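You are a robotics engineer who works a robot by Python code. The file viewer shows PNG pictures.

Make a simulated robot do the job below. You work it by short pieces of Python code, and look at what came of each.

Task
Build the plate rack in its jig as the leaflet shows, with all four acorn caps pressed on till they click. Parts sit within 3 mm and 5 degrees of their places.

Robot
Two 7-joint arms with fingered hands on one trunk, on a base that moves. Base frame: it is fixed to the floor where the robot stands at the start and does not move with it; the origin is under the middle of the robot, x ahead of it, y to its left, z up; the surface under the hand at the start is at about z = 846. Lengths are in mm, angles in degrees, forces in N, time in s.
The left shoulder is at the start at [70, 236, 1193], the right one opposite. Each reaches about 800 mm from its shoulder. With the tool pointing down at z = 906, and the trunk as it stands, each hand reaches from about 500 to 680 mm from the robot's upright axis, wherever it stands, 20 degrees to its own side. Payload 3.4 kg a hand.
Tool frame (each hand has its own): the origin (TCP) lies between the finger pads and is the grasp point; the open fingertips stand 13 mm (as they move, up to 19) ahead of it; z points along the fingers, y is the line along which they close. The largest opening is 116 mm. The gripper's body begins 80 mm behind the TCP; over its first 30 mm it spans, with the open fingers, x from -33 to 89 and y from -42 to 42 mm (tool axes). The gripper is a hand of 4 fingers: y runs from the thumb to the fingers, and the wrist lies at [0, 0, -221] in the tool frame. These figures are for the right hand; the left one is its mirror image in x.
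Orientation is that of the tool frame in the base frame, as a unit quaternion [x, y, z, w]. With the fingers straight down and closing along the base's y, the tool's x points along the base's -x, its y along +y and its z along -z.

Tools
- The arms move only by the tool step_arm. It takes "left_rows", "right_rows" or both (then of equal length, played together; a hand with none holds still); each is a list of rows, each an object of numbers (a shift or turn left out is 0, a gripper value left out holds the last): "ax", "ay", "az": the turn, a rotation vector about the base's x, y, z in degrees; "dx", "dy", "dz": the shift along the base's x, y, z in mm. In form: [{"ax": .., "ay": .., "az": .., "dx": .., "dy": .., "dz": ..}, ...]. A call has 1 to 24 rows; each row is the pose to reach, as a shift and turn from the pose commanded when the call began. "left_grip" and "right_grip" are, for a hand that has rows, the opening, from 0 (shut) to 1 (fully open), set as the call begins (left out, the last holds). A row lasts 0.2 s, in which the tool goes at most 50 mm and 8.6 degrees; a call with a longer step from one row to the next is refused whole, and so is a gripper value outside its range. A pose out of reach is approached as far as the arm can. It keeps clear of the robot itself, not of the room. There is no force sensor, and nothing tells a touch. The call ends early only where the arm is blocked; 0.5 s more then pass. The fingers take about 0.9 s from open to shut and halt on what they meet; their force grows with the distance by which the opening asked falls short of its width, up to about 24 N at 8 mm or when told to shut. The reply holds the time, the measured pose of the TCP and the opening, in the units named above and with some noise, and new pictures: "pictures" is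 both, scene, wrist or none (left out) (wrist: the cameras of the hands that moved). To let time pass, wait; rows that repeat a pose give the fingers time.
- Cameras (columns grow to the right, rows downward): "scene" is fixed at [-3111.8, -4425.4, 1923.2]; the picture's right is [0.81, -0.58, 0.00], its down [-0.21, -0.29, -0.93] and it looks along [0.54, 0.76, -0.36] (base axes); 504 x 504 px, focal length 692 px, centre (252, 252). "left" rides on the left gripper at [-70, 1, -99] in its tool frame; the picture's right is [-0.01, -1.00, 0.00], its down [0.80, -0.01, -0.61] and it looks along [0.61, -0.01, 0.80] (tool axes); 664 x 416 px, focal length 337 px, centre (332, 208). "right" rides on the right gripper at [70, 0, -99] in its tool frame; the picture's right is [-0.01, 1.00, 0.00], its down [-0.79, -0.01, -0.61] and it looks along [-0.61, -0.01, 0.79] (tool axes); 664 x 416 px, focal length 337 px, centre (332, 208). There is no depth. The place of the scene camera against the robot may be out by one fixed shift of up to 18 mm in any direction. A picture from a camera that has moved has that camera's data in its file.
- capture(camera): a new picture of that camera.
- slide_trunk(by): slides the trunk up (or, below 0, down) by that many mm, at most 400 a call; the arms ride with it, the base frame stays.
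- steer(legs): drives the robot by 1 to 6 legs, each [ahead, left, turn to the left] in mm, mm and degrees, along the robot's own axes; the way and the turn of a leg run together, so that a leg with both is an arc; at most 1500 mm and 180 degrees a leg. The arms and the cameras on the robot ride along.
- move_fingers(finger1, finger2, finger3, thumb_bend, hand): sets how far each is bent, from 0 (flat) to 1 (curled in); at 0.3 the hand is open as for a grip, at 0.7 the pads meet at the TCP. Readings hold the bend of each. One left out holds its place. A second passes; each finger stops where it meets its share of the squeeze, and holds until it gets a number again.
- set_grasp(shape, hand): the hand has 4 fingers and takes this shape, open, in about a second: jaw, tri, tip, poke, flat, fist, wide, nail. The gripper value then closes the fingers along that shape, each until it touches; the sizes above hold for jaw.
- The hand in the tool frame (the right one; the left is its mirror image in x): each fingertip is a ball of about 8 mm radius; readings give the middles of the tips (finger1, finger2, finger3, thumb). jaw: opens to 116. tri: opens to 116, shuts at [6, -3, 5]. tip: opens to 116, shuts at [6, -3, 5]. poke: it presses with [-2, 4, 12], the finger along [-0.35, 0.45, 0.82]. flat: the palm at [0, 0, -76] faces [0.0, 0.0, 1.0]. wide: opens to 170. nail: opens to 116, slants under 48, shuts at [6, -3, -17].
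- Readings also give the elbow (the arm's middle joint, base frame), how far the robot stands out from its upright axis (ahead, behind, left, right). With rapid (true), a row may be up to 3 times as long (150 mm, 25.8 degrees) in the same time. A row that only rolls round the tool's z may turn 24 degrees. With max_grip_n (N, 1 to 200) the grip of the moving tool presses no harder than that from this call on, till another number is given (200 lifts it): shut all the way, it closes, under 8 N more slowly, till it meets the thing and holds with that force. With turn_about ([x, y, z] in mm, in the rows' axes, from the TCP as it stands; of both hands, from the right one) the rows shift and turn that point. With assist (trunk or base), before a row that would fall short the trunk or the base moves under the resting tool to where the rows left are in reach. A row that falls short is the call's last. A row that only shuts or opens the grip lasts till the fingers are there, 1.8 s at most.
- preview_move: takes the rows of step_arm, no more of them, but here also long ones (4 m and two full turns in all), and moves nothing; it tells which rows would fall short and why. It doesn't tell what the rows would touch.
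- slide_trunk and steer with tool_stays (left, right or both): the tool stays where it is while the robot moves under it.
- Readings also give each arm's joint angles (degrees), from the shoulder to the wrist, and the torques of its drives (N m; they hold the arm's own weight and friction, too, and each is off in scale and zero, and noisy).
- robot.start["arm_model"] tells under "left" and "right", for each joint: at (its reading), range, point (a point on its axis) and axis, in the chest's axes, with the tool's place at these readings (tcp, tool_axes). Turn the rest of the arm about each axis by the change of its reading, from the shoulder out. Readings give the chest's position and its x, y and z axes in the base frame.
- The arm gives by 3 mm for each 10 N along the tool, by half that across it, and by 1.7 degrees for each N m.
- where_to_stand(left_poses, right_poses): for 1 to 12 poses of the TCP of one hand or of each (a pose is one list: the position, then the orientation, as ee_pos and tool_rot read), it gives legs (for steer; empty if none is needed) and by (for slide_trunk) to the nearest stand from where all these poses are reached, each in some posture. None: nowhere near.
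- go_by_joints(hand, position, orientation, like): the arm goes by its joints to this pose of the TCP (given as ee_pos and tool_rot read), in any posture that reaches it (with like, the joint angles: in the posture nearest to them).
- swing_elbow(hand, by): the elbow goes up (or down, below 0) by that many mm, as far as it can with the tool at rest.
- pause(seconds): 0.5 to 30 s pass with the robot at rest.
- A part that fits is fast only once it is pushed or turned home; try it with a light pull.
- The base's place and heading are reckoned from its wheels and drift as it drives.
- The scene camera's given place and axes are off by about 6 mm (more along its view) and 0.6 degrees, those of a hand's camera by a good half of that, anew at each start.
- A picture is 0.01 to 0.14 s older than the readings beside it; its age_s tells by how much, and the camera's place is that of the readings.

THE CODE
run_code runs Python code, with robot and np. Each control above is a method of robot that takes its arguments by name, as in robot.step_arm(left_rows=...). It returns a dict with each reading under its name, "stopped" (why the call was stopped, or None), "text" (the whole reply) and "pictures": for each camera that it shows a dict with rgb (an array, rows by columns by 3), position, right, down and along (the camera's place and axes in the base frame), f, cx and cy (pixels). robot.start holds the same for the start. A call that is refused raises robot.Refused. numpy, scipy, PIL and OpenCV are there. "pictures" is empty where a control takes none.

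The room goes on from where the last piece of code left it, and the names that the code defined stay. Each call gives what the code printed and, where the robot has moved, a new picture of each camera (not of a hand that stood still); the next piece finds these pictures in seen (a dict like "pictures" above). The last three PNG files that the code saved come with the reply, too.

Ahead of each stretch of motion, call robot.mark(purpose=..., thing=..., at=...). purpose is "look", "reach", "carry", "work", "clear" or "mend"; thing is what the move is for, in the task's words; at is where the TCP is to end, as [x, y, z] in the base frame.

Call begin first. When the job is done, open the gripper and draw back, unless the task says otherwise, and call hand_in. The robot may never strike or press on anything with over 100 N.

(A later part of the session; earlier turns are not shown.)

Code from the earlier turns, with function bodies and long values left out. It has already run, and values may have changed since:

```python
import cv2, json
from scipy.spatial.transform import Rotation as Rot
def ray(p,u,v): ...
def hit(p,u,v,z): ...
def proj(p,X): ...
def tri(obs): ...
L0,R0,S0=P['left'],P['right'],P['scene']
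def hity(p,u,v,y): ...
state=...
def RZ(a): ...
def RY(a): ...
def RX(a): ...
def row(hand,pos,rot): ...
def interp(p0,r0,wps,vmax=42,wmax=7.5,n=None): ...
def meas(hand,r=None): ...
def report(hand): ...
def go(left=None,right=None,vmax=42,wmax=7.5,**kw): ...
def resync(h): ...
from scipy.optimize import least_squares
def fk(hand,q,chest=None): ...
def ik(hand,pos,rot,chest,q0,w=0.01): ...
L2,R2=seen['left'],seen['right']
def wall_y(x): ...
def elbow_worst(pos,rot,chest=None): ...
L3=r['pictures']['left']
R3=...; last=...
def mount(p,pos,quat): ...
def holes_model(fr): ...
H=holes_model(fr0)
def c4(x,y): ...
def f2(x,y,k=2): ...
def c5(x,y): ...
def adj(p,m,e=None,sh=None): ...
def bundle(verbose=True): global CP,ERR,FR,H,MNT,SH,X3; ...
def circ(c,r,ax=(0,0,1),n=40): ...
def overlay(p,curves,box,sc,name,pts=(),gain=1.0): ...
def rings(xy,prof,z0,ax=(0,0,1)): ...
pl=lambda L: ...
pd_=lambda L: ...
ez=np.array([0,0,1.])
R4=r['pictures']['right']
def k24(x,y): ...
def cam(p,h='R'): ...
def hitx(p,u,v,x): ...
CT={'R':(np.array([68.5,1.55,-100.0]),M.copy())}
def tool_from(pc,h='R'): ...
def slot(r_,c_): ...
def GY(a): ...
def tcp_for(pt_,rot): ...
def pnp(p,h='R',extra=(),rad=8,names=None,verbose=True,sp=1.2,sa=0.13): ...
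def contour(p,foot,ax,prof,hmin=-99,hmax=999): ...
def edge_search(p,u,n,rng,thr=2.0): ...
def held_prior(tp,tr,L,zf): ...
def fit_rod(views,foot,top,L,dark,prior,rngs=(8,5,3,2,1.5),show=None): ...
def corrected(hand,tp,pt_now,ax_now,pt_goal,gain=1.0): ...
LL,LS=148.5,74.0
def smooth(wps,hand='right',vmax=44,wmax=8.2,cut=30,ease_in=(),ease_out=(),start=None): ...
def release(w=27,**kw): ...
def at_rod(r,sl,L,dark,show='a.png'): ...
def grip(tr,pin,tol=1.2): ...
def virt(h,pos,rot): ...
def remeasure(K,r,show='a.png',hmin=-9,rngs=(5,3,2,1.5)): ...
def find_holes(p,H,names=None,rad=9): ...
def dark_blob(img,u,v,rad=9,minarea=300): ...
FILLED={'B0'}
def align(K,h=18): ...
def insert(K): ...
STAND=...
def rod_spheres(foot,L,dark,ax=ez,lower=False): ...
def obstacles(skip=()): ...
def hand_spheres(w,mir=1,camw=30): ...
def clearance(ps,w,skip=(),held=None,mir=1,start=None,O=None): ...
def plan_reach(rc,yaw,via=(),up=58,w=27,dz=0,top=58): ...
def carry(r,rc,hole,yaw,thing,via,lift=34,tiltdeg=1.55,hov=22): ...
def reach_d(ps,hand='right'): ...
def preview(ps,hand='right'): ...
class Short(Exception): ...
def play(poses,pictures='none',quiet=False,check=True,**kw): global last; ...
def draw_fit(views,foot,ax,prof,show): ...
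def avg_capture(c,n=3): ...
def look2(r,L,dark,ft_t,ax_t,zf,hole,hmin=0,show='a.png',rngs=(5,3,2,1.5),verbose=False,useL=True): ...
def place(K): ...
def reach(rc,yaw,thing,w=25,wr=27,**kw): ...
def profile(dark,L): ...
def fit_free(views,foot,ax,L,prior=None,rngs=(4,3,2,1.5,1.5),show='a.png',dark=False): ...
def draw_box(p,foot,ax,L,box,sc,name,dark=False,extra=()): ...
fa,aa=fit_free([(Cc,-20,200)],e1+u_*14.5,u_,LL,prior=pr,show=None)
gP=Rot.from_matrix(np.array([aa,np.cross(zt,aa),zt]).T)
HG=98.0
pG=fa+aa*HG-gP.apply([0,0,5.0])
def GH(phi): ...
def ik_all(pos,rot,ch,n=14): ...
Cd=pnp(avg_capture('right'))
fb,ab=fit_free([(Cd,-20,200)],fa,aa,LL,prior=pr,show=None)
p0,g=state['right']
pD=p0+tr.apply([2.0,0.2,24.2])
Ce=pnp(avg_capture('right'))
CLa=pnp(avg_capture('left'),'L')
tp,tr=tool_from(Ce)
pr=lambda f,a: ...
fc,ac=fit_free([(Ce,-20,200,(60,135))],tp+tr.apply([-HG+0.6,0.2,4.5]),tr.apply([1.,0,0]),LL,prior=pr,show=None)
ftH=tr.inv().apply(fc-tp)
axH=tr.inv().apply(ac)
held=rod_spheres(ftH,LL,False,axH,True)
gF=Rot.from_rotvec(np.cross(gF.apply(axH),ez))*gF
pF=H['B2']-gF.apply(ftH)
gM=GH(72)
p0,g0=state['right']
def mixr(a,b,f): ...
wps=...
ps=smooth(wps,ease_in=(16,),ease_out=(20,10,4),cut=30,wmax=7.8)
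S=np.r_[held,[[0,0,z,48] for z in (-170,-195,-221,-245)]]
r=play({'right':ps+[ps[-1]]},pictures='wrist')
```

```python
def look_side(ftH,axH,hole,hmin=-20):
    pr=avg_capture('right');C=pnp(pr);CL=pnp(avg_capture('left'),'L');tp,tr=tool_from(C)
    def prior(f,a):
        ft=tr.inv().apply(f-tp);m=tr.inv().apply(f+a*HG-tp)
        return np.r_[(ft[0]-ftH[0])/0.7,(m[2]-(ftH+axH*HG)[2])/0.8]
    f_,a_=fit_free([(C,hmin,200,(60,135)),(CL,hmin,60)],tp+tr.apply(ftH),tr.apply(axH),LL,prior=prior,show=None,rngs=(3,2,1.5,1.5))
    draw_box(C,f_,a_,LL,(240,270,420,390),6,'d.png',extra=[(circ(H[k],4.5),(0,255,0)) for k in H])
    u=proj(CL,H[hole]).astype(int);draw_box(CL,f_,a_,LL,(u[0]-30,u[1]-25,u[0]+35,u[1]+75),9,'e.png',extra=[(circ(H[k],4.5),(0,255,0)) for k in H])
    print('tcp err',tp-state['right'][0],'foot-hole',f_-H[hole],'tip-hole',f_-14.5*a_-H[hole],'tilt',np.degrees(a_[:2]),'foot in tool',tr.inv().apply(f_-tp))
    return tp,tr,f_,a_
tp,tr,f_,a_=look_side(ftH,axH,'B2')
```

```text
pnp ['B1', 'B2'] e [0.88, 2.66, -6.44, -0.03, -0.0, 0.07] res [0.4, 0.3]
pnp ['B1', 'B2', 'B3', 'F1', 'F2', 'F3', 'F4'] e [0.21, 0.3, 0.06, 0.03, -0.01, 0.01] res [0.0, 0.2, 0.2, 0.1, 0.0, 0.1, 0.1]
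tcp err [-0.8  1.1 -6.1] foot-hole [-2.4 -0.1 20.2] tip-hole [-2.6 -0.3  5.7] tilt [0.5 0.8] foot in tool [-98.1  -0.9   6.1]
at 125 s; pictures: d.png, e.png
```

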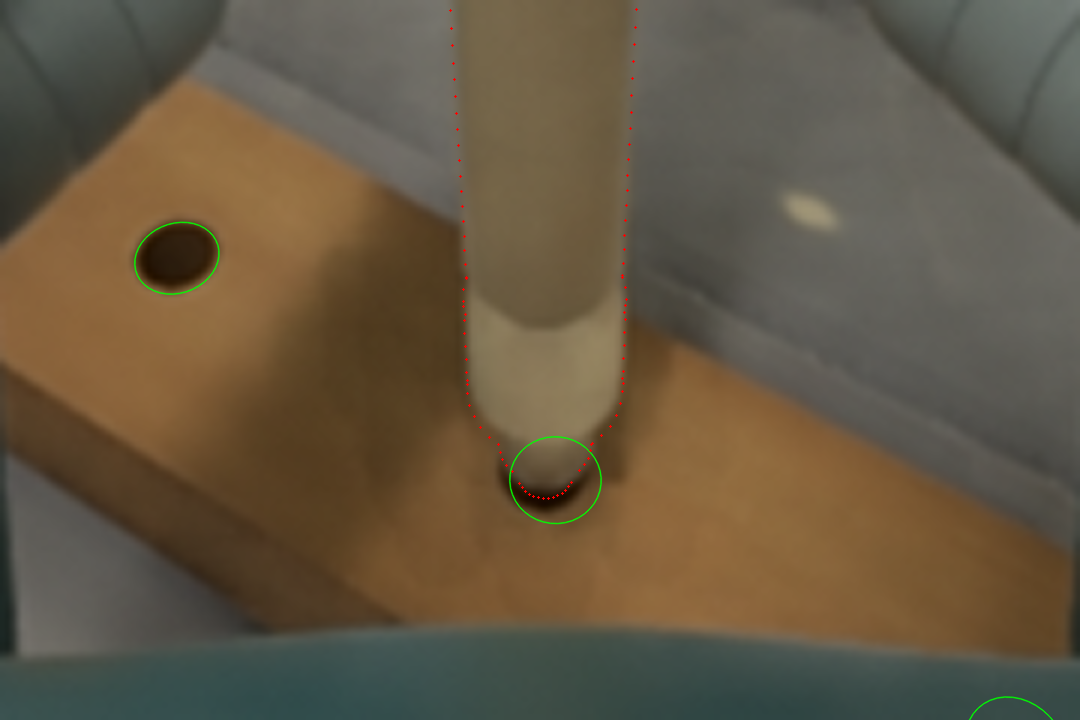

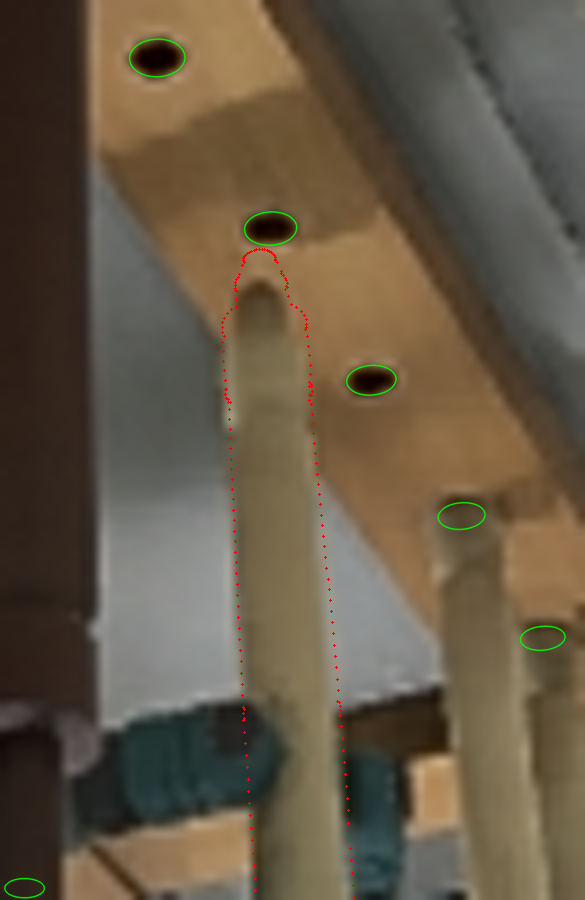

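```python
_pnp=pnp
def pnp(p,h='R',extra=(),rad=8,names=None,**kw):
    if h=='R' and names is None: names=[k for k in H if k!=TARGET]
    return _pnp(p,h,extra,rad,names,**kw)
TARGET='B2'
tp,tr,f_,a_=look_side(ftH,axH,'B2')
```

```text
pnp ['B1'] e [-1.91, -0.35, -0.82, -0.03, 0.06, 0.01] res [0.0]
pnp ['B1', 'B2', 'B3', 'F1', 'F2', 'F3', 'F4'] e [0.22, 0.28, 0.05, 0.03, -0.01, 0.01] res [0.0, 0.2, 0.2, 0.1, 0.0, 0.1, 0.1]
tcp err [-3.6 -2.  -0.6] foot-hole [-4.2 -2.7 24.8] tip-hole [-4.4 -3.  10.3] tilt [0.7 1. ] foot in tool [-99.   -0.8   7.3]
at 125 s; pictures: d.png, e.png
```

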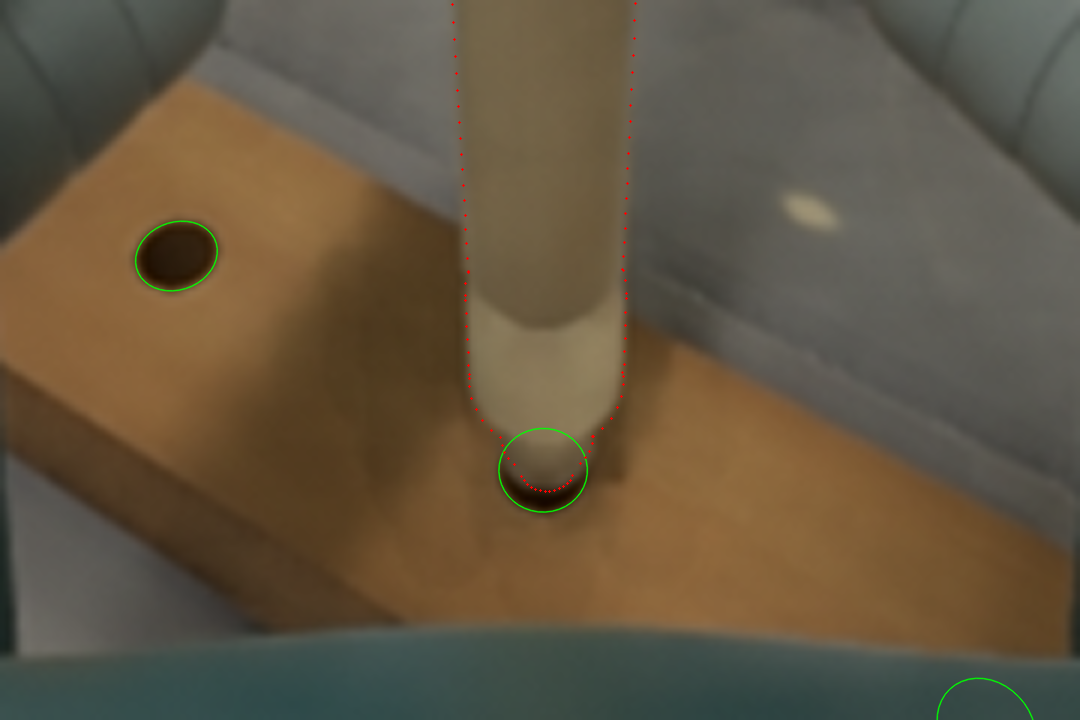

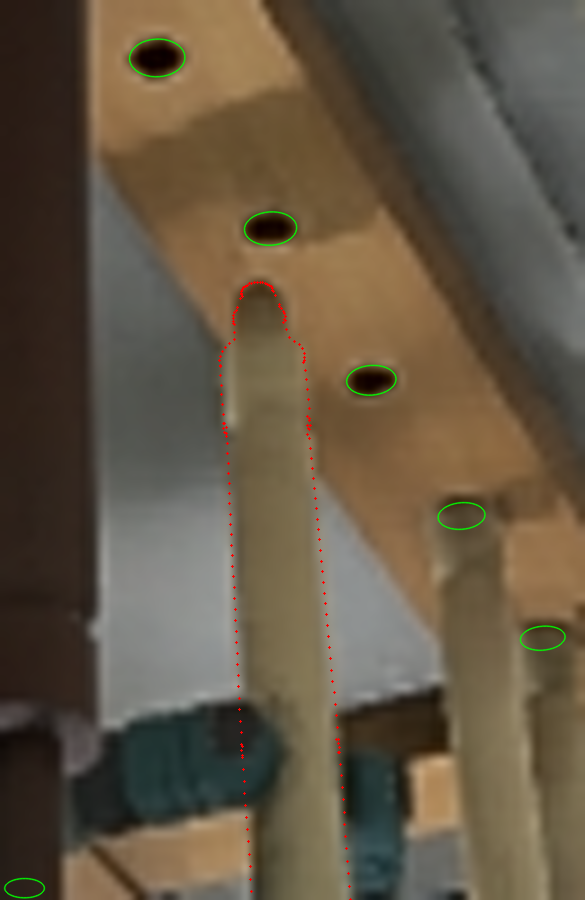

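```python
ftH=tr.inv().apply(f_-tp);axH=tr.inv().apply(a_)
p1,g1=corrected('right',tp,f_,a_,H['B2']+[0,0,18.5],0.8)
p0,_=state['right']
r=play({'right':[((p0+p1)/2+[0,0,2],g1),(p1,g1),(p1,g1)]},pictures='wrist')
tp,tr,f_,a_=look_side(ftH,axH,'B2',hmin=-9)
```

```text
right pos [ 389.7 -128.7  984.8] err [ 0.6 -1.7  0.7] roterr [-0.29, 0.11, -0.1] w 8.2 J [60.3, 38.2, -105.4, 123.2, -45.6, -63.9, -166.1] stop None
pnp ['B1'] e [-1.37, -0.67, -0.99, -0.04, 0.05, 0.01] res [0.0]
pnp ['B1', 'B2', 'B3', 'F1', 'F2', 'F3', 'F4'] e [0.2, 0.36, -0.15, 0.03, 0.02, 0.03] res [0.0, 0.1, 0.1, 0.0, 0.1, 0.1, 0.1]
tcp err [-2.5 -2.1 -1.1] foot-hole [ 0.8 -0.2 18.5] tip-hole [ 0.7 -0.2  4. ] tilt [0.4 0.3] foot in tool [-98.5  -0.9   7.1]
at 125 s; pictures: scene, right, d.png, e.png
```

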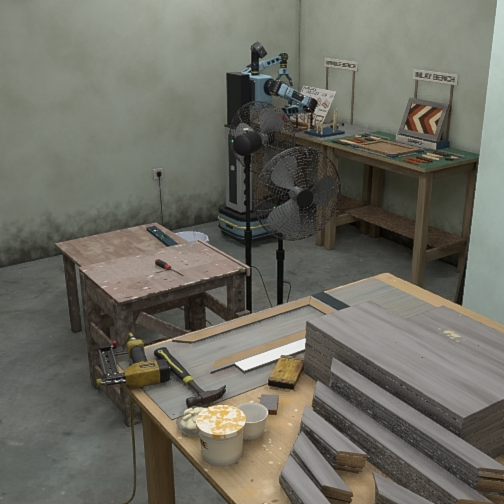

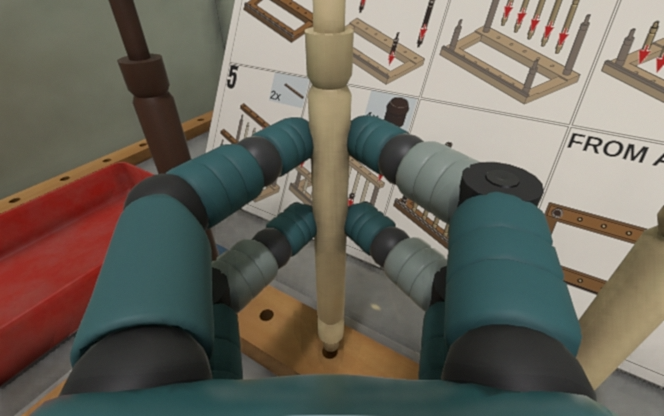

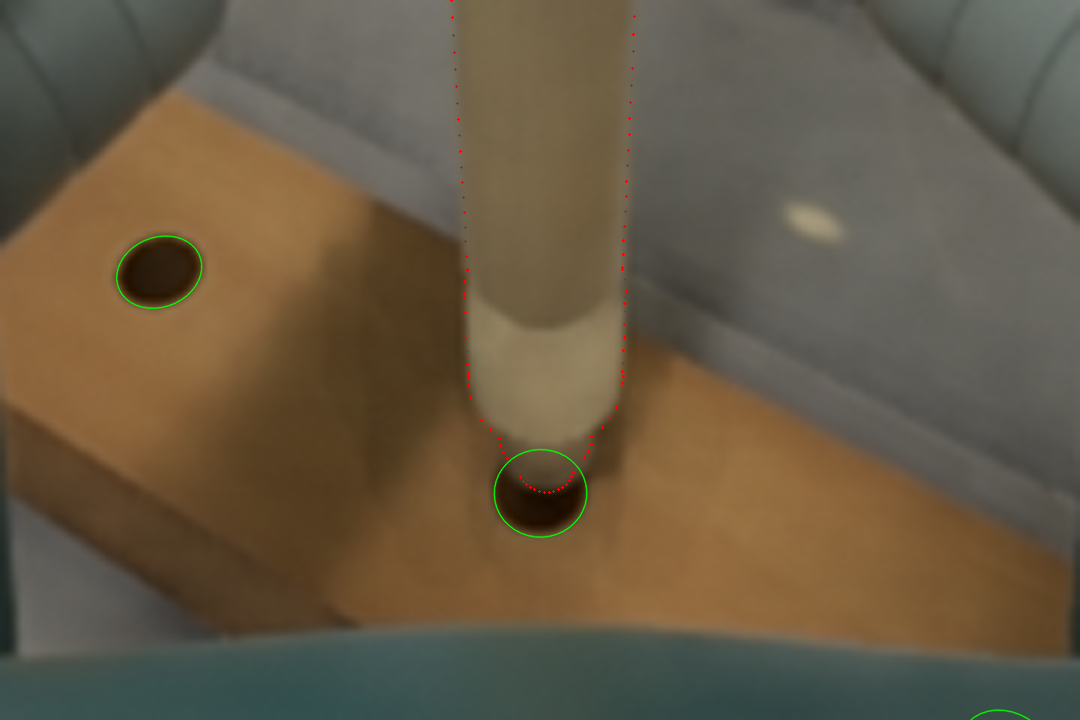

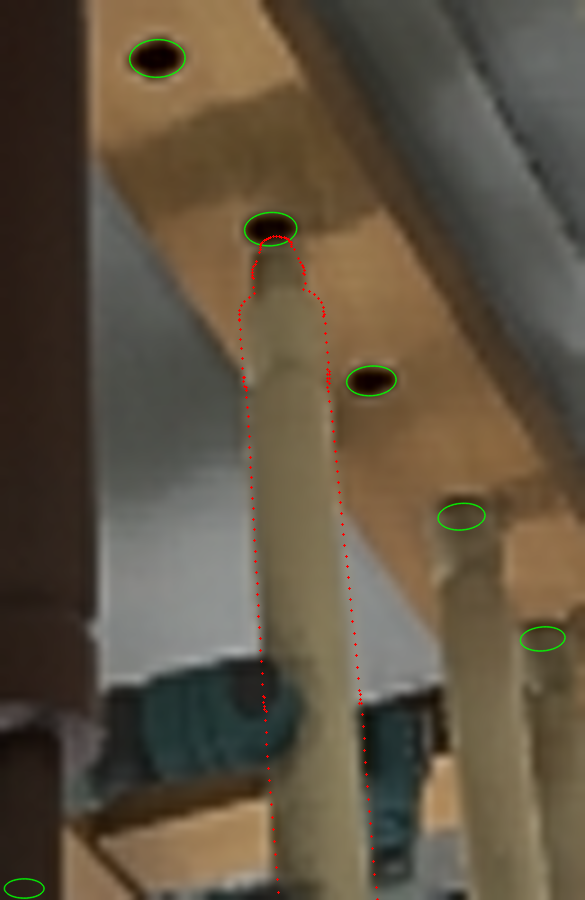

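```python
ftH=tr.inv().apply(f_-tp);axH=tr.inv().apply(a_)
p1,g1=corrected('right',tp,f_,a_,H['B2'],0.6)
_,_,pp=fk('right',last['right_joint angles'],last['chest position'])
def segd(a,b,x): t=np.clip((x-a)@(b-a)/((b-a)@(b-a)),0,1);return np.linalg.norm(a+t*(b-a)-x)
print('forearm axis to post top now',segd(pp[3],pp[5],H['F6']+[0,0,98]),'after',segd(pp[3]-[0,0,10],pp[5]-[0,0,20],H['F6']+[0,0,98]),pp[3],pp[5])
c=(tp-f_)*[1,1,0]
ps=[(p1+[0,0,z]+RZ(-a).apply(c)-c,RZ(-a)*g1) for z,a in ((17.5,0),(14,0),(10,1.5),(6,3.5),(2.5,5),(0,6),(-1,6))]
tq0=np.array(last['right_joint torques'])
r=play({'right':ps},pictures='wrist');print(np.array(last['right_joint torques'])-tq0)
tp,tr,f_,a_=look_side(ftH,axH,'B2',hmin=0)
```

```text
forearm axis to post top now 67.97340188418953 after 58.707884939002085 [ 188.2 -529.2 1073.5] [ 195.5 -237.1  986.5]
right pos [ 387.1 -125.8  965.5] err [-0.5  0.7  0.9] roterr [-0.09, -0.04, 0.01] w 8.2 J [55.6, 33.1, -105.2, 119.2, -47.5, -71.6, -167.2] stop None
[-2.7 -0.1 -1.8 -0.5  0.6  0.4  0. ]
no holes
pnp ['B1', 'B3', 'F1', 'F2', 'F3'] e [-0.12, 0.66, 0.1, 0.07, 0.03, -0.05] res [0.0, 0.1, 0.1, 0.0, 0.2]
tcp err [-0.8 -0.2  0.5] foot-hole [-2.  -1.1  1. ] tip-hole [ -2.5  -1.5 -13.4] tilt [2.  1.7] foot in tool [-98.2   0.2   1.9]
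at 127 s; pictures: scene, right, d.png, e.png
```

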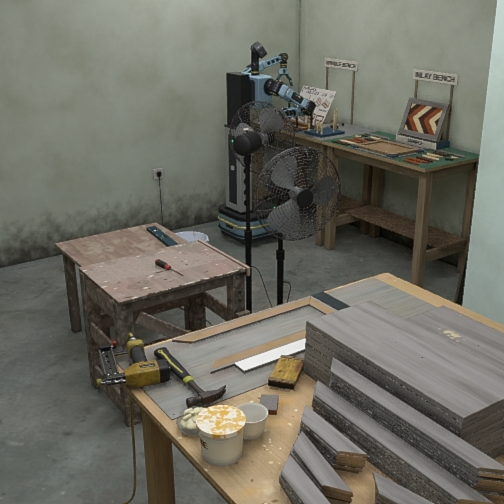

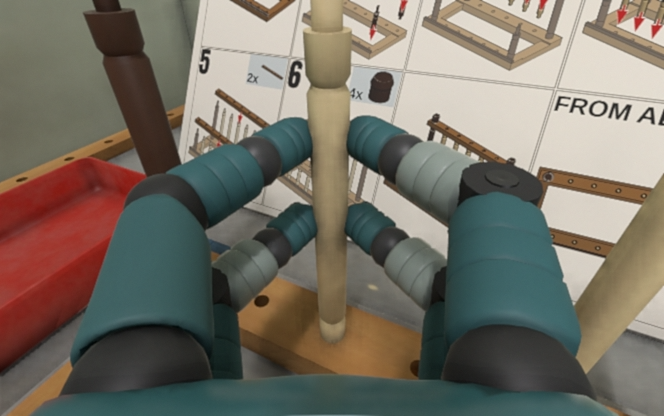

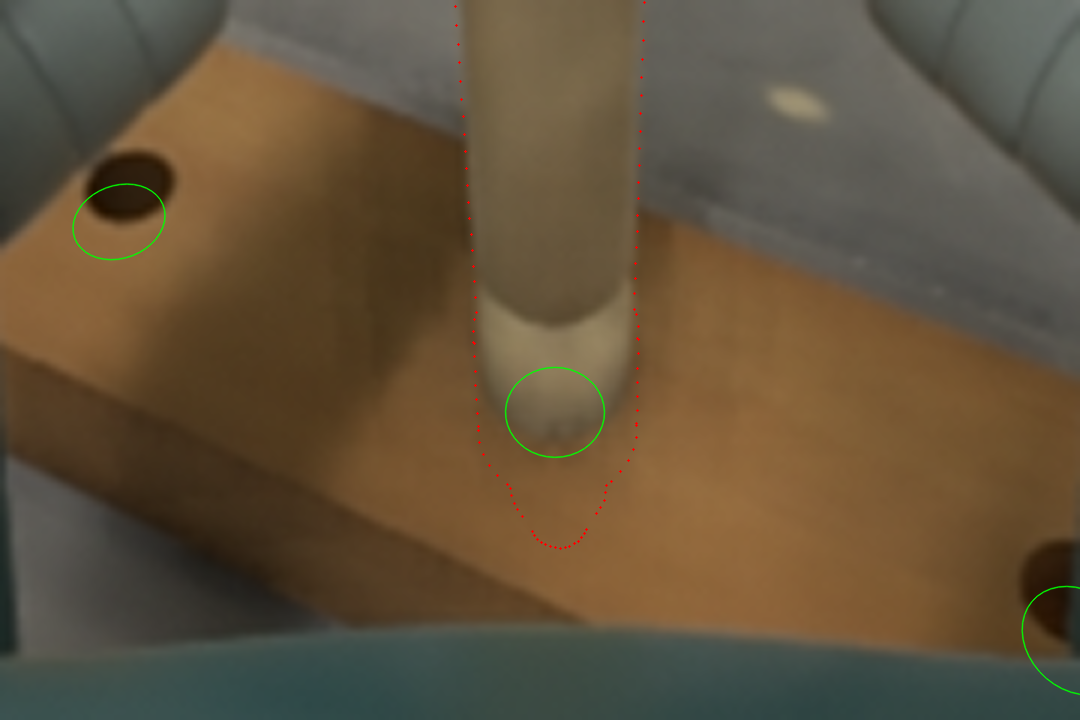

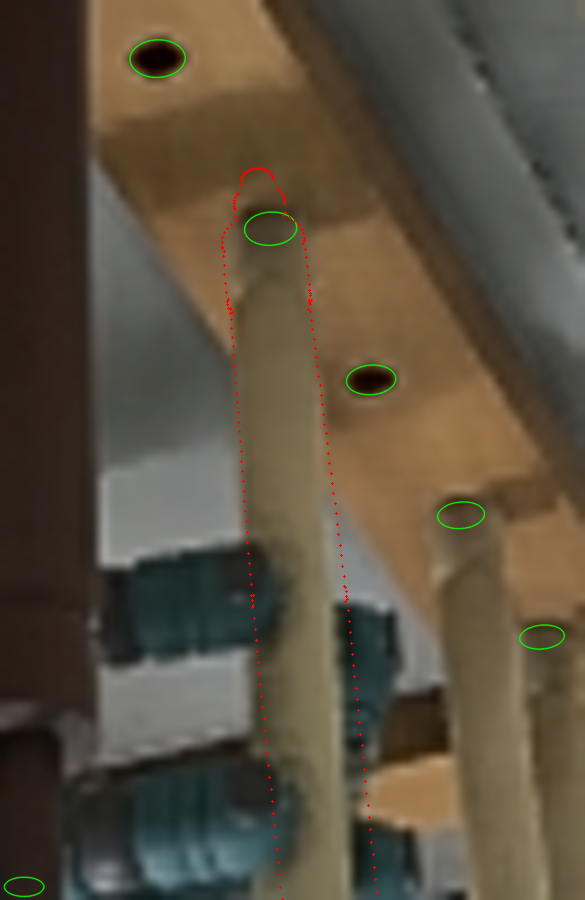

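```python
FILLED.add('B2');TARGET='B3'
p0,g0=state['right'];sl=slot(3,1);g=GY(157);pe=tcp_for(sl+[0,0,LL-9],g)
back=-g0.apply([0,0,1])
wps=[(p0+back*24+[0,0,14],g0),(p0+back*34+[0,0,70],mixr(g0,gM,0.25)),(np.array([345,-115,1085.]),gM),(np.array([345,-200,1085.]),GY(250)),(np.array([390,-400,1080.]),GY(195)),(pe+[0,0,52],g),(pe,g)]
ps=smooth(wps,ease_in=(10,20),ease_out=(28,20,12,5),cut=24)
print(len(ps),reach_d(ps),clearance(ps,30,start=state['right']),clearance(ps[3:-3],30,held=np.array([[0,0,z,48] for z in (-170,-195,-221,-245)])),preview(ps))
```

```text
34 (270, 463) (6.7, 'B2', [384.0, -128.0, 967.0]) (14.6, 'B2', [352.0, -131.0, 1052.0]) True
at 127 s; pictures: scene
```

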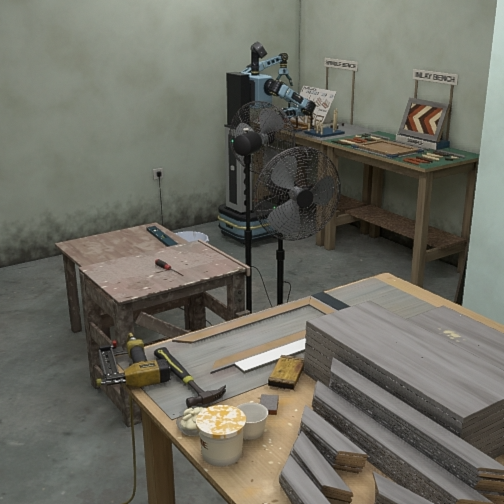

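```python
robot.mark(purpose='clear',thing='long spindle',at=ps[4][0].tolist());release(30)
robot.mark(purpose='reach',thing='long spindle',at=pe.tolist())
r=play({'right':ps[:22]})
r=play({'right':ps[22:]+[ps[-1]]},pictures='wrist',right_grip=27/116)
tp,tr,pin=at_rod(r,sl,LL,False)
```

```text
right pos [ 365.2 -296.4 1083.2] err [-0.6 -4.1  0.5] roterr [0.04, -0.11, 0.03] w 29.4 J [97.9, 42.8, -80.1, 105.2, -80.4, 102.9, -69.0] stop None
right pos [ 424.2 -534.6 1003.4] err [ 1.  -2.2  0.6] roterr [-0.0, -0.0, 0.1] w 27.3 J [90.6, 65.7, -85.7, 87.7, -90.0, 94.7, -43.4] stop None
tcp err [ 0.5 -3.3  0.4] foot-slot [-0.4 -0.4  0. ] tilt [-0.2  0.1] pinch in tool [16.6 -2.2  3.4] ([0.17], np.float64(0.33)) 0
at 137 s; pictures: scene, right, a.png
```

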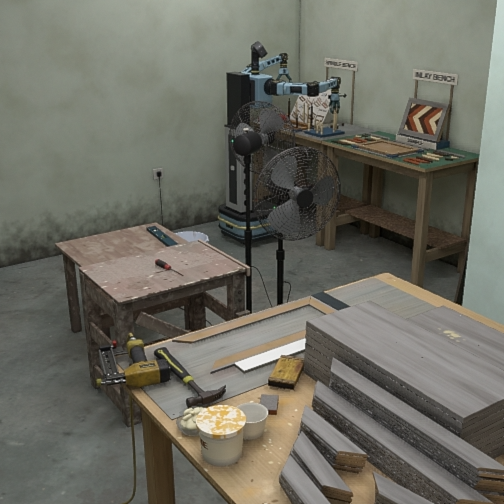

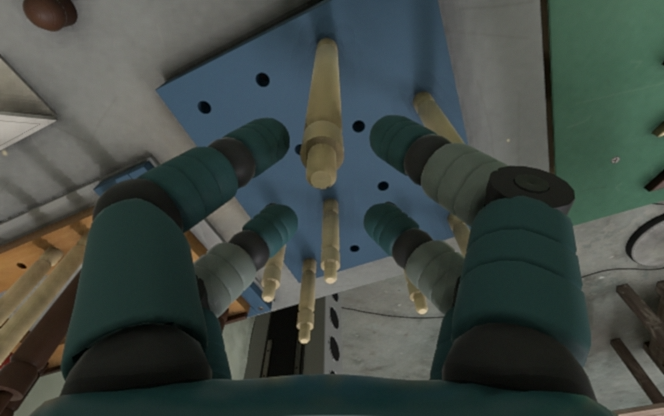

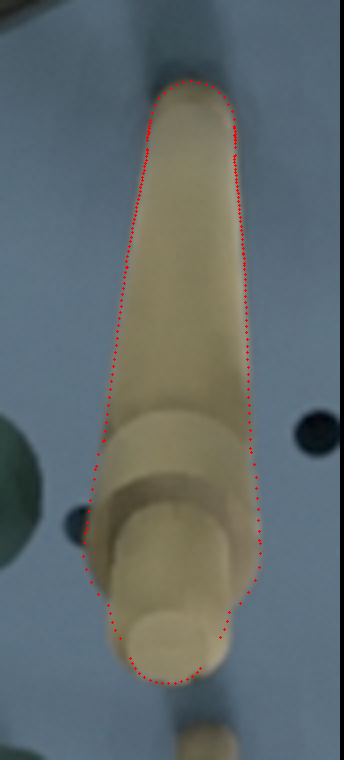

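```python
def grip(tr,pin,tol=0.9,force=8):
    p0,g=state['right'];d=pin-np.array([17.6,0.3,3.0])
    if abs(d[0])>tol or abs(d[1])>1.4 or abs(d[2])>2.0:
        p0=p0+tr.apply(d);play({'right':[(p0,g)]},quiet=True)
    r=play({'right':[(p0,g)]*2},right_grip=0.0,max_grip_n=force,pictures='wrist',quiet=True)
    print('tips',r['right_fingertips'])
    return r
def lift_check(r,rc,h=27):
    L,dark=STAND[rc];sl=slot(*rc)
    tp,tr,pin=at_rod(r,sl,L,dark,show=None)
    top=tp+tr.apply(pin);side=(at_rod.foot-top)*[1,1,0]
    zf=tr.inv().apply(sl-tp)[2]-0.2
    p0,g=state['right'];p0=p0+side*0.8
    return p0,g,zf,pin
def at_rod(r,sl,L,dark,show='a.png'):
    C=pnp(r['pictures']['right'],verbose=False);tp,tr=tool_from(C)
    pr=lambda foot,ax: np.r_[(foot[:2]-sl[:2])/1.5,(foot[2]-sl[2])/0.3,np.degrees(ax[:2])/0.7]
    f_,a_=fit_rod([(C,0,200)],sl,sl+[0,0,L],L,dark,pr,rngs=(7,4,2.5,1.5),show=show)
    pin=tr.inv().apply(f_+a_*(L-7)-tp);at_rod.foot=f_
    print('tcp err',tp-state['right'][0],'foot-slot',f_-sl,'tilt',np.degrees(a_[:2]),'pinch in tool',pin,fit_rod.info,len(C.get('holes',[])))
    return tp,tr,pin
def carry(r,rc,hole,yaw,thing,via,lift=34,tiltdeg=1.0,hov=22):
    global TARGET
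    TARGET=hole;L,dark=STAND[rc]
    p0,g,zf,pin=lift_check(r,rc)
    top_t=np.array([pin[0],pin[1]+0.2,zf-L]);ft_t=np.array([pin[0]+0.3,top_t[1]-L*np.radians(tiltdeg),zf]);ax_t=top_t-ft_t;ax_t/=np.linalg.norm(ax_t)
    g2=GY(yaw);g2=Rot.from_rotvec(np.cross(g2.apply(ax_t),[0,0,1]))*g2
    end=H[hole]+[0,0,hov]-g2.apply(ft_t)
    ps=[(p0+[0,0,z],g) for z in (1,5,11,19)]
    wps=[(p0+[0,0,lift],g)]+[(np.array(v,float)-g2.apply(ft_t),g2) for v in via]+[(end,g2)]
    ps+=smooth(wps,start=ps[-1],ease_in=(14,24),ease_out=(28,18,10,4),cut=24,vmax=40)
    c=clearance(ps,12,skip=(rc,),held=rod_spheres(ft_t,L,dark,ax_t,True),start=state['right']);print('rows',len(ps),'clearance',c,reach_d(ps));assert c[0]>4 and preview(ps)
    robot.mark(purpose='carry',thing=thing,at=(end-[0,0,hov]).tolist())
    del STAND[rc]
    r=play({'right':ps+[ps[-1]]},pictures='wrist',quiet=True)
    t=r['right_fingertips'];print('tips',t);assert t[0][1]-t[3][1]>19,'lost'
    tp,tr,f_,a_=look2(r,L,dark,ft_t,ax_t,zf,hole,hmin=-9,rngs=(8,5,3,2,1.5))
    return dict(tp=tp,tr=tr,f=f_,a=a_,zf=zf,L=L,dark=dark,hole=hole,thing=thing)
r=grip(tr,pin)
p0,g,zf,pin=lift_check(r,(3,1));print(p0-state['right'][0],zf)
```

```text
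tips [[19.4, 15.0, 4.3], [-19.0, 6.8, 4.2], [-19.1, -7.2, 4.6], [19.3, -13.6, 4.7]]
tcp err [-0.5 -1.2 -0.2] foot-slot [-0.8  0.6  0. ] tilt [ 0.3 -0.1] pinch in tool [19.8  0.9  2.3] ([0.19], np.float64(0.37)) 0
[-0.7  0.1  0. ] 143.61077095745594
at 139 s; pictures: scene, right
```

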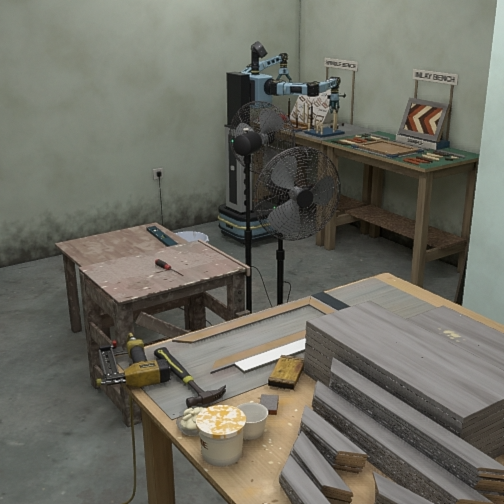

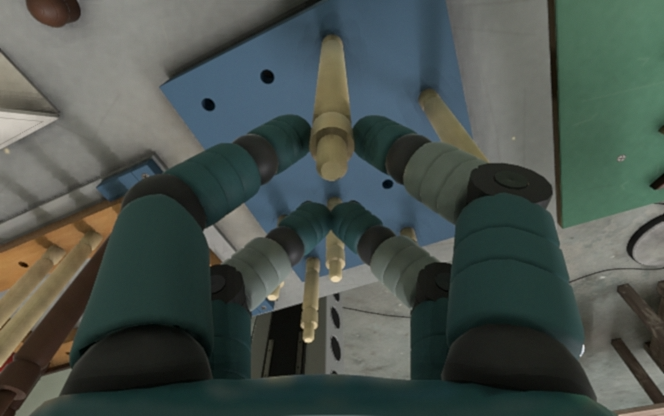

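```python
def tip_fit(pics,tips,t0,M0,show=None,sign=1):
    x=np.r_[t0,8.0]
    def mk(x): return dict(position=x[:3],right=M0[:,0],down=M0[:,1],along=M0[:,2],f=337.2,cx=332,cy=208)
    def pts(x,T):
        out=[];N=[]
        for c in T:
            c=np.array(c,float);v=x[:3]-c;D=np.linalg.norm(v);v/=D;R_=x[3]
            X=circ(c+v*R_*R_/D,R_*np.sqrt(1-R_*R_/D/D),v,60)[:-1];u=proj(mk(x),X);n=u-u.mean(0);n/=np.linalg.norm(n,axis=1)[:,None]
            out.append(u);N.append(n)
        return out,N
    for rng in (4,2.5,1.5):
        D=[]
        for p,T in zip(pics,tips):
            U,N=pts(x,T)
            for j,(u,n) in enumerate(zip(U,N)):
                inward=-np.sign(u[:,0].mean()-332)
                want=np.array([inward*0.75,-0.66]) if abs(T[j][1])<50 else np.array([inward*0.35,-0.94])
                off,w,co,ci=edge_search(p,u,n,rng);w=w*(n@want>0.45)*(ci[:,1]>ci[:,0]*1.08)*(co[:,1]<co[:,0]*1.06)
                D.append((T,j,n,u+n*off[:,None],w))
        f=lambda x:np.concatenate([((pts(x,T)[0][j]-e)*n).sum(1)*w for T,j,n,e,w in D])
        o=least_squares(f,x,loss='soft_l1',f_scale=0.3);x=o.x
    print(np.round(x,2).tolist(),np.std(o.fun[o.fun!=0]).round(2),(o.fun!=0).sum())
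    if show: overlay(dict(mk(x),rgb=pics[0]['rgb']),[circ(c,x[3],x[:3]-np.array(c)) for c in tips[0]],(90,100,570,250),3,show,gain=1.3)
    return x
T116=[[19,66,5],[-19,66,5],[-19,-66,5],[19,-66,5]]
xr=tip_fit([R2,R0,R3],[T116]*3,*CT['R'],show='d.png')
tip_fit([R4],[[[19,24.9,4.8],[-19,24.9,4.8],[-19,-24.9,4.8],[19,-24.9,4.8]]],*CT['R'],show='e.png')
xl=tip_fit([L2,L0,L3],[T116]*3,*CT['L'],show='f.png')
```

```text
[69.73, 1.72, -103.54, 7.36] 0.52 217
[70.98, 1.78, -105.41, 7.46] 0.32 73
[-70.01, -0.79, -101.16, 7.09] 0.61 238
at 139 s; pictures: d.png, e.png, f.png
```

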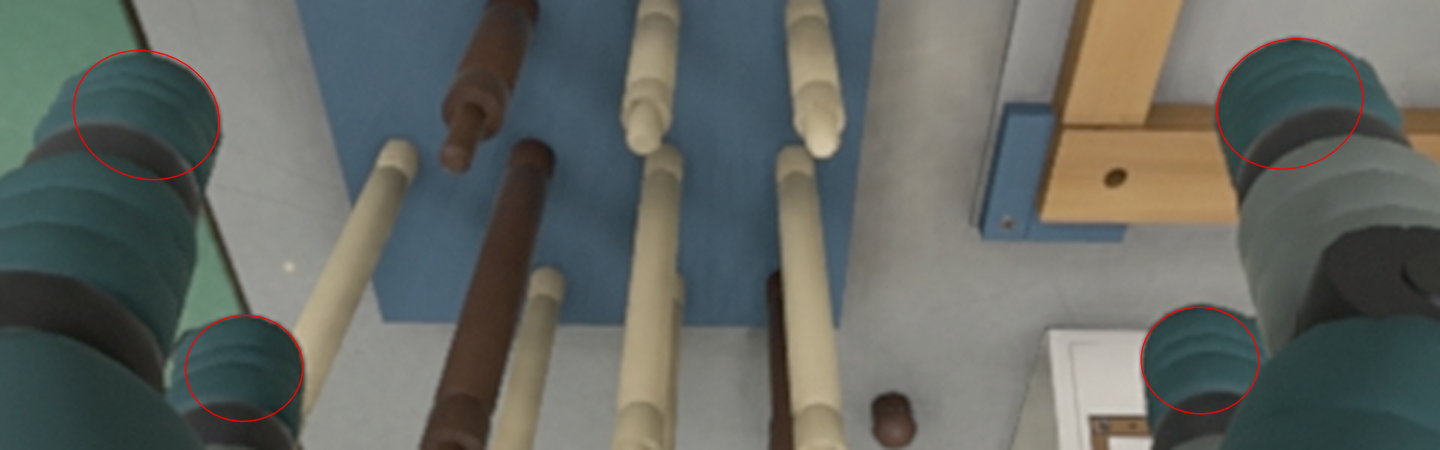

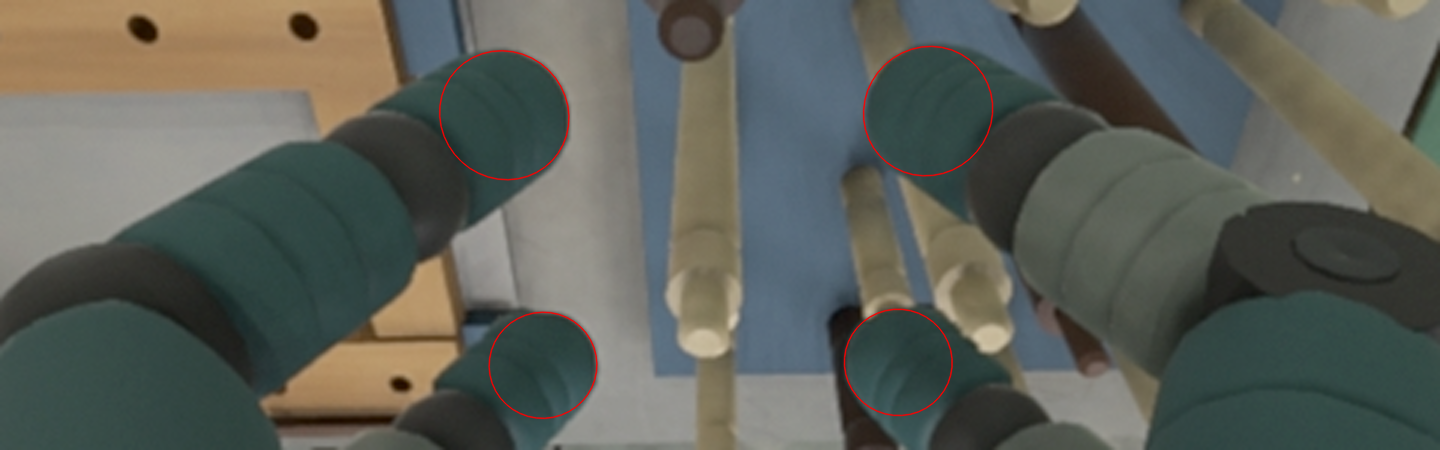

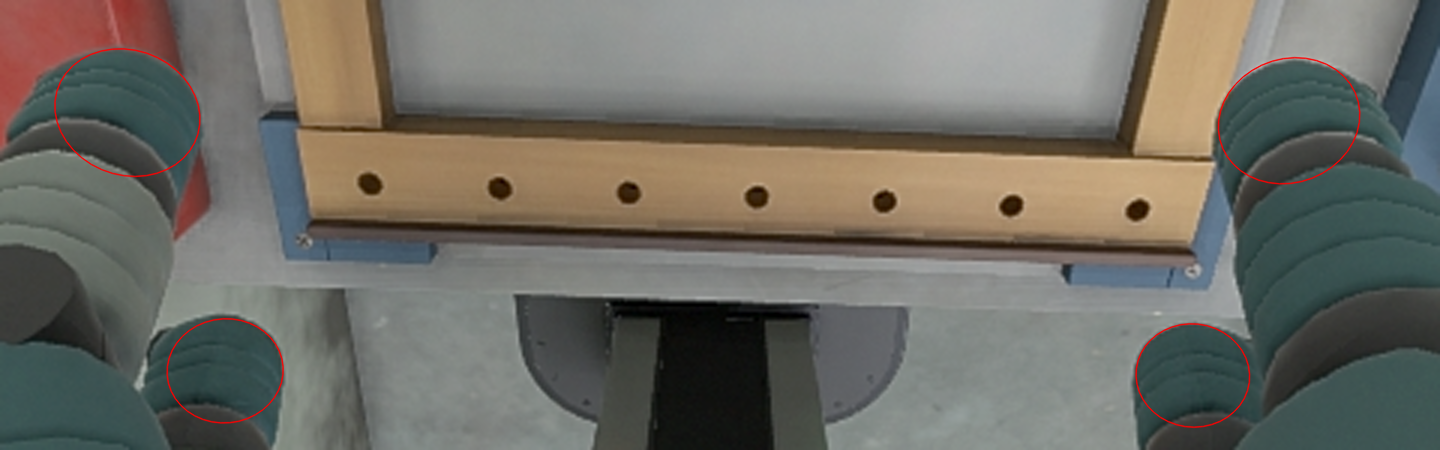

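```python
TOFF=np.array([-1.3,0,3.7])
_hs=hand_spheres
def hand_spheres(w,mir=1,camw=22):
    S=_hs(w,mir,camw);S[:,:3]+=TOFF*[mir,1,1];return S
ALLSLOTS=[(0,0),(0,1),(0,2),(0,3),(1,1),(1,2),(1,3),(2,0),(2,1),(2,2),(2,3),(3,1),(3,2),(3,3)]
def stand_holes(pc):
    out=[];img=pc['rgb'][...,::-1]*1.0
    for k in ALLSLOTS:
        if k in STAND: continue
        X=slot(*k);u,v=proj(pc,X)
        if (X-pc['position'])@pc['along']<0: continue
        e=proj(pc,circ(X,4.5));ea=2*np.sqrt(cv2.contourArea(e.astype(np.float32))/np.pi);rd=int(np.ceil(np.abs(e-[u,v]).max()+2.5))
        if not(rd<u<664-rd and rd<v<416-rd): continue
        b=dark_blob(img,u,v,rd,minarea=0.3*np.pi*(ea*3)**2)
        if b is None or np.hypot(b[0]-u,b[1]-v)>5 or not 0.82*ea-0.3<b[2]<1.2*ea+0.5: continue
        q=np.round(proj(pc,circ(X,8.0))-[u,v]+b[:2]-0.5).astype(int)
        if q.min()<0 or q[:,0].max()>663 or q[:,1].max()>415: continue
        ring=pc['rgb'][q[:,1],q[:,0]].astype(float)
        if np.mean((ring[:,2]>1.3*ring[:,0])&(ring[:,2]>1.12*ring[:,1]))>0.95: out.append((X,b[:2]))
    return out
def at_rod(r,sl,L,dark,show='a.png'):
    p=avg_capture('right',2);ex_=stand_holes(cam(p));C=pnp(p,extra=ex_,verbose=False);tp,tr=tool_from(C)
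    pr=lambda foot,ax: np.r_[(foot[:2]-sl[:2])/1.0,(foot[2]-sl[2])/0.3,np.degrees(ax[:2])/0.7]
    f_,a_=fit_rod([(C,0,200)],sl,sl+[0,0,L],L,dark,pr,rngs=(7,4,2.5,1.5),show=show)
    pin=tr.inv().apply(f_+a_*(L-7)-tp);at_rod.foot=f_
    print('tcp err',tp-state['right'][0],'foot-slot',f_-sl,'tilt',np.degrees(a_[:2]),'pinch in tool',pin,fit_rod.info,len(C.get('holes',[])),len(ex_))
    return tp,tr,pin
PIN=np.array([17.6,0.3,6.0])
def grip(rc,tr,pin,force=8):
    for i in range(2):
        p0,g=state['right'];d=pin-PIN
        if abs(d[0])<(0.8,1.0)[i] and abs(d[1])<(1.4,2.0)[i] and -5<d[2]<1.8: break
        d[2]=d[2] if d[2]>0 else 0
        r=play({'right':[(p0+tr.apply(d*(0.85,0.7)[i]),g)]*2},quiet=True);tp,tr,pin=at_rod(r,slot(*rc),*STAND[rc],show=None)
    r=play({'right':[state['right']]*2},right_grip=0.0,max_grip_n=force,pictures='wrist',quiet=True)
    print('tips',r['right_fingertips'])
    return r
tp,tr,pin=at_rod(r,sl,LL,False,show=None)
if pin[0]>18.9:
    robot.mark(purpose='reach',thing='long spindle',at=state['right'][0].tolist())
    r=release(21);tp,tr,pin=at_rod(r,sl,LL,False,show=None);r=grip((3,1),tr,pin)
    p0,g,zf,pin=lift_check(r,(3,1))
```

```text
tcp err [ 0.1 -1.2 -0.2] foot-slot [-0.2  0.6  0. ] tilt [ 0.3 -0.1] pinch in tool [19.8  0.9  2.4] ([0.2], np.float64(0.36)) 0 2
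tcp err [ 0.2 -1.5  0.7] foot-slot [0.  0.7 0. ] tilt [-0.2  0. ] pinch in tool [18.5  0.9  3.3] ([0.25], np.float64(0.4)) 0 4
tcp err [-0.3 -0.8  0.8] foot-slot [0.  0.6 0. ] tilt [-0.2 -0. ] pinch in tool [18.6  0.8  3.3] ([0.24], np.float64(0.36)) 0 4
tips [[17.7, 13.1, 5.6], [-18.7, 5.8, 3.6], [-18.9, -6.1, 3.7], [18.7, -11.2, 4.8]]
tcp err [-0.8 -1.1  0.1] foot-slot [0.2 0.9 0. ] tilt [-0.3 -0.4] pinch in tool [19.1  1.   2.7] ([0.21], np.float64(0.31)) 0 2
at 142 s; pictures: scene
```

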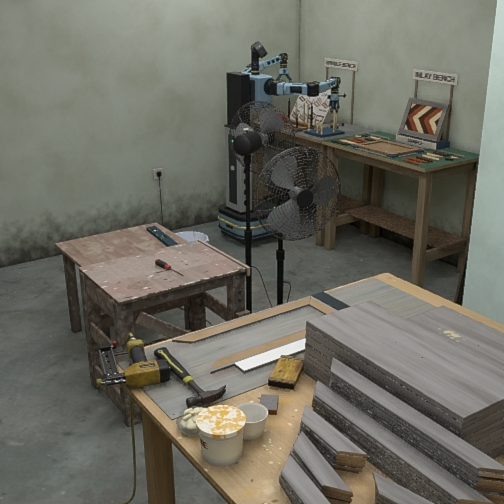

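```python
K=carry(r,(3,1),'B3',157,'long spindle',via=[[410,-470,910],[348,-380,912],[348,-195,912],H['B3']+[-10,0,38]],lift=42,tiltdeg=1.2)
```

```text
tcp err [-0.8 -1.1  0.1] foot-slot [0.2 0.9 0. ] tilt [-0.3 -0.4] pinch in tool [19.1  1.   2.7] ([0.2], np.float64(0.32)) 0 2
rows 19 clearance (16.4, 'B2', [373.0, -165.0, 1032.0]) (354, 461)
tips [[17.7, 13.1, 5.6], [-18.7, 5.8, 3.6], [-18.9, -6.1, 3.7], [18.3, -10.8, 5.2]]
tcp err [-0.4 -0.   1.6] foot-hole [ 0.1 -3.5 23.7] tilt [0.3 1.4] foot in tool [ 22.    0.8 143.9] top [20.3  0.7 -4.6] bias [-0.1  0.1] e [ 0.6  0.3  0.6 -0.   0.1 -0.1] holes 2 7
at 148 s; pictures: scene, right, a.png
```

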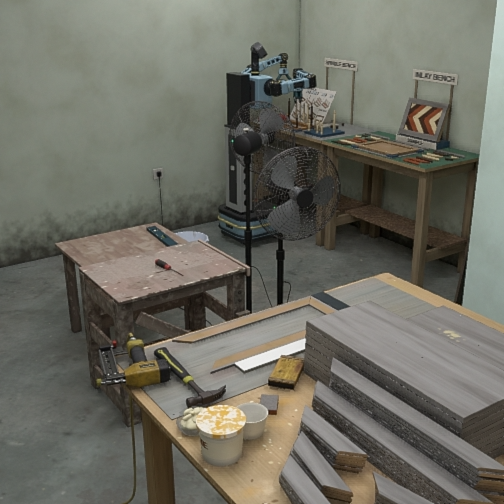

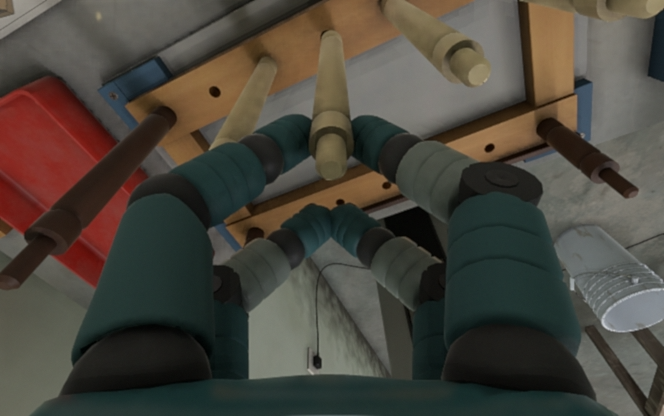

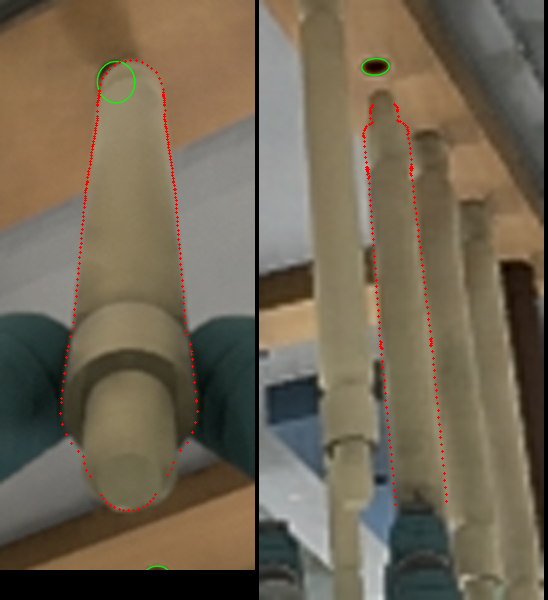

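```python
def plan_reach(rc,yaw,via=(),up=58,w=27,dz=0,top=58):
    L,dark=STAND[rc];sl=slot(*rc);g=GY(yaw);p=sl+[0,0,L-7+dz]-g.apply([17.2,0.3,4.5])
    p0,g0=state['right']
    wps=[(p0+[0,0,up],g0)]*(up>0)+[(np.array(v,float),g) for v in via]+[(p+[0,0,top],g),(p,g)]
    ps=smooth(wps,ease_in=(10,20,30),ease_out=(28,20,12,5),cut=24)
    c=clearance(ps,w,start=state['right']);c2=clearance(ps[2:-2],w,start=ps[1],skip=(rc,));print('rows',len(ps),'clearance',c,c2,clearance(ps[-3:],w,skip=(rc,)),reach_d(ps))
    return ps,c
PIN=np.array([17.2,0.3,4.5])
if place(K):
    tp,tr,pin=reach((2,0),157,'long spindle',w=27,top=58,up=68)
    r=grip((2,0),tr,pin)
    p0,g,zf,pin=lift_check(r,(2,0))
```

```text
tcp err [-1.4 -1.1  0.9] foot-hole [-1.2 -1.9 18.2] tilt [-0.   0.3] foot in tool [ 22.    0.8 144. ] top [20.   0.7 -4.5] bias [-0.  -0.1] e [ 0.2 -0.2  0.9 -0.1  0.1 -0.1] holes 2 6
tcp err [-2.2 -1.5  0.3] foot-hole [-0.2 -0.1 18.5] tilt [-0.2 -0.2] foot in tool [ 21.9   0.8 144. ] top [20.   0.8 -4.5] bias [ 0.  -0.1] e [ 0.2 -0.3  0.5 -0.   0.1 -0.1] holes 2 6
dtorque [-1.5  1.1 -1.5  0.5 -0.  -0.1  0.1] None
tcp err [-1.2 -0.6  2.4] foot-hole [0.4 0.1 0.8] tilt [0.5 0.2] foot in tool [ 21.2   2.  143.9] top [20.9  0.6 -4.6] bias [-0.1 -0.1] e [ 1.  -0.1 -0.2  0.   0.1  0. ] holes 2 6
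SEATED
rows 17 clearance (3.2, 'B3', [374.0, -163.0, 1018.0]) (9.8, 'B3', [374.0, -163.0, 1044.0]) (79.2, (1, 2), [364.0, -581.0, 1004.0]) (390, 451)
tcp err [ 0.4 -2.7  0.8] foot-slot [-0.3  0.3  0. ] tilt [-0.2  0.1] pinch in tool [14.8 -2.2  5.3] ([0.26], np.float64(0.35)) 2 5
tcp err [ 0.9 -1.8  1.5] foot-slot [-0.2  0.2  0. ] tilt [-0.2  0.2] pinch in tool [16.8  0.7  5.3] ([0.27], np.float64(0.38)) 2 5
tips [[18.8, 15.0, 5.4], [-18.2, 7.3, 3.8], [-18.4, -4.5, 3.2], [18.2, -10.2, 5.1]]
tcp err [ 1.3 -1.3  1.3] foot-slot [0.1 0.6 0. ] tilt [-0.5 -0.2] pinch in tool [16.5  2.3  5.1] ([0.28], np.float64(0.37)) 2 5
at 158 s; pictures: scene, right, b.png, a.png
```

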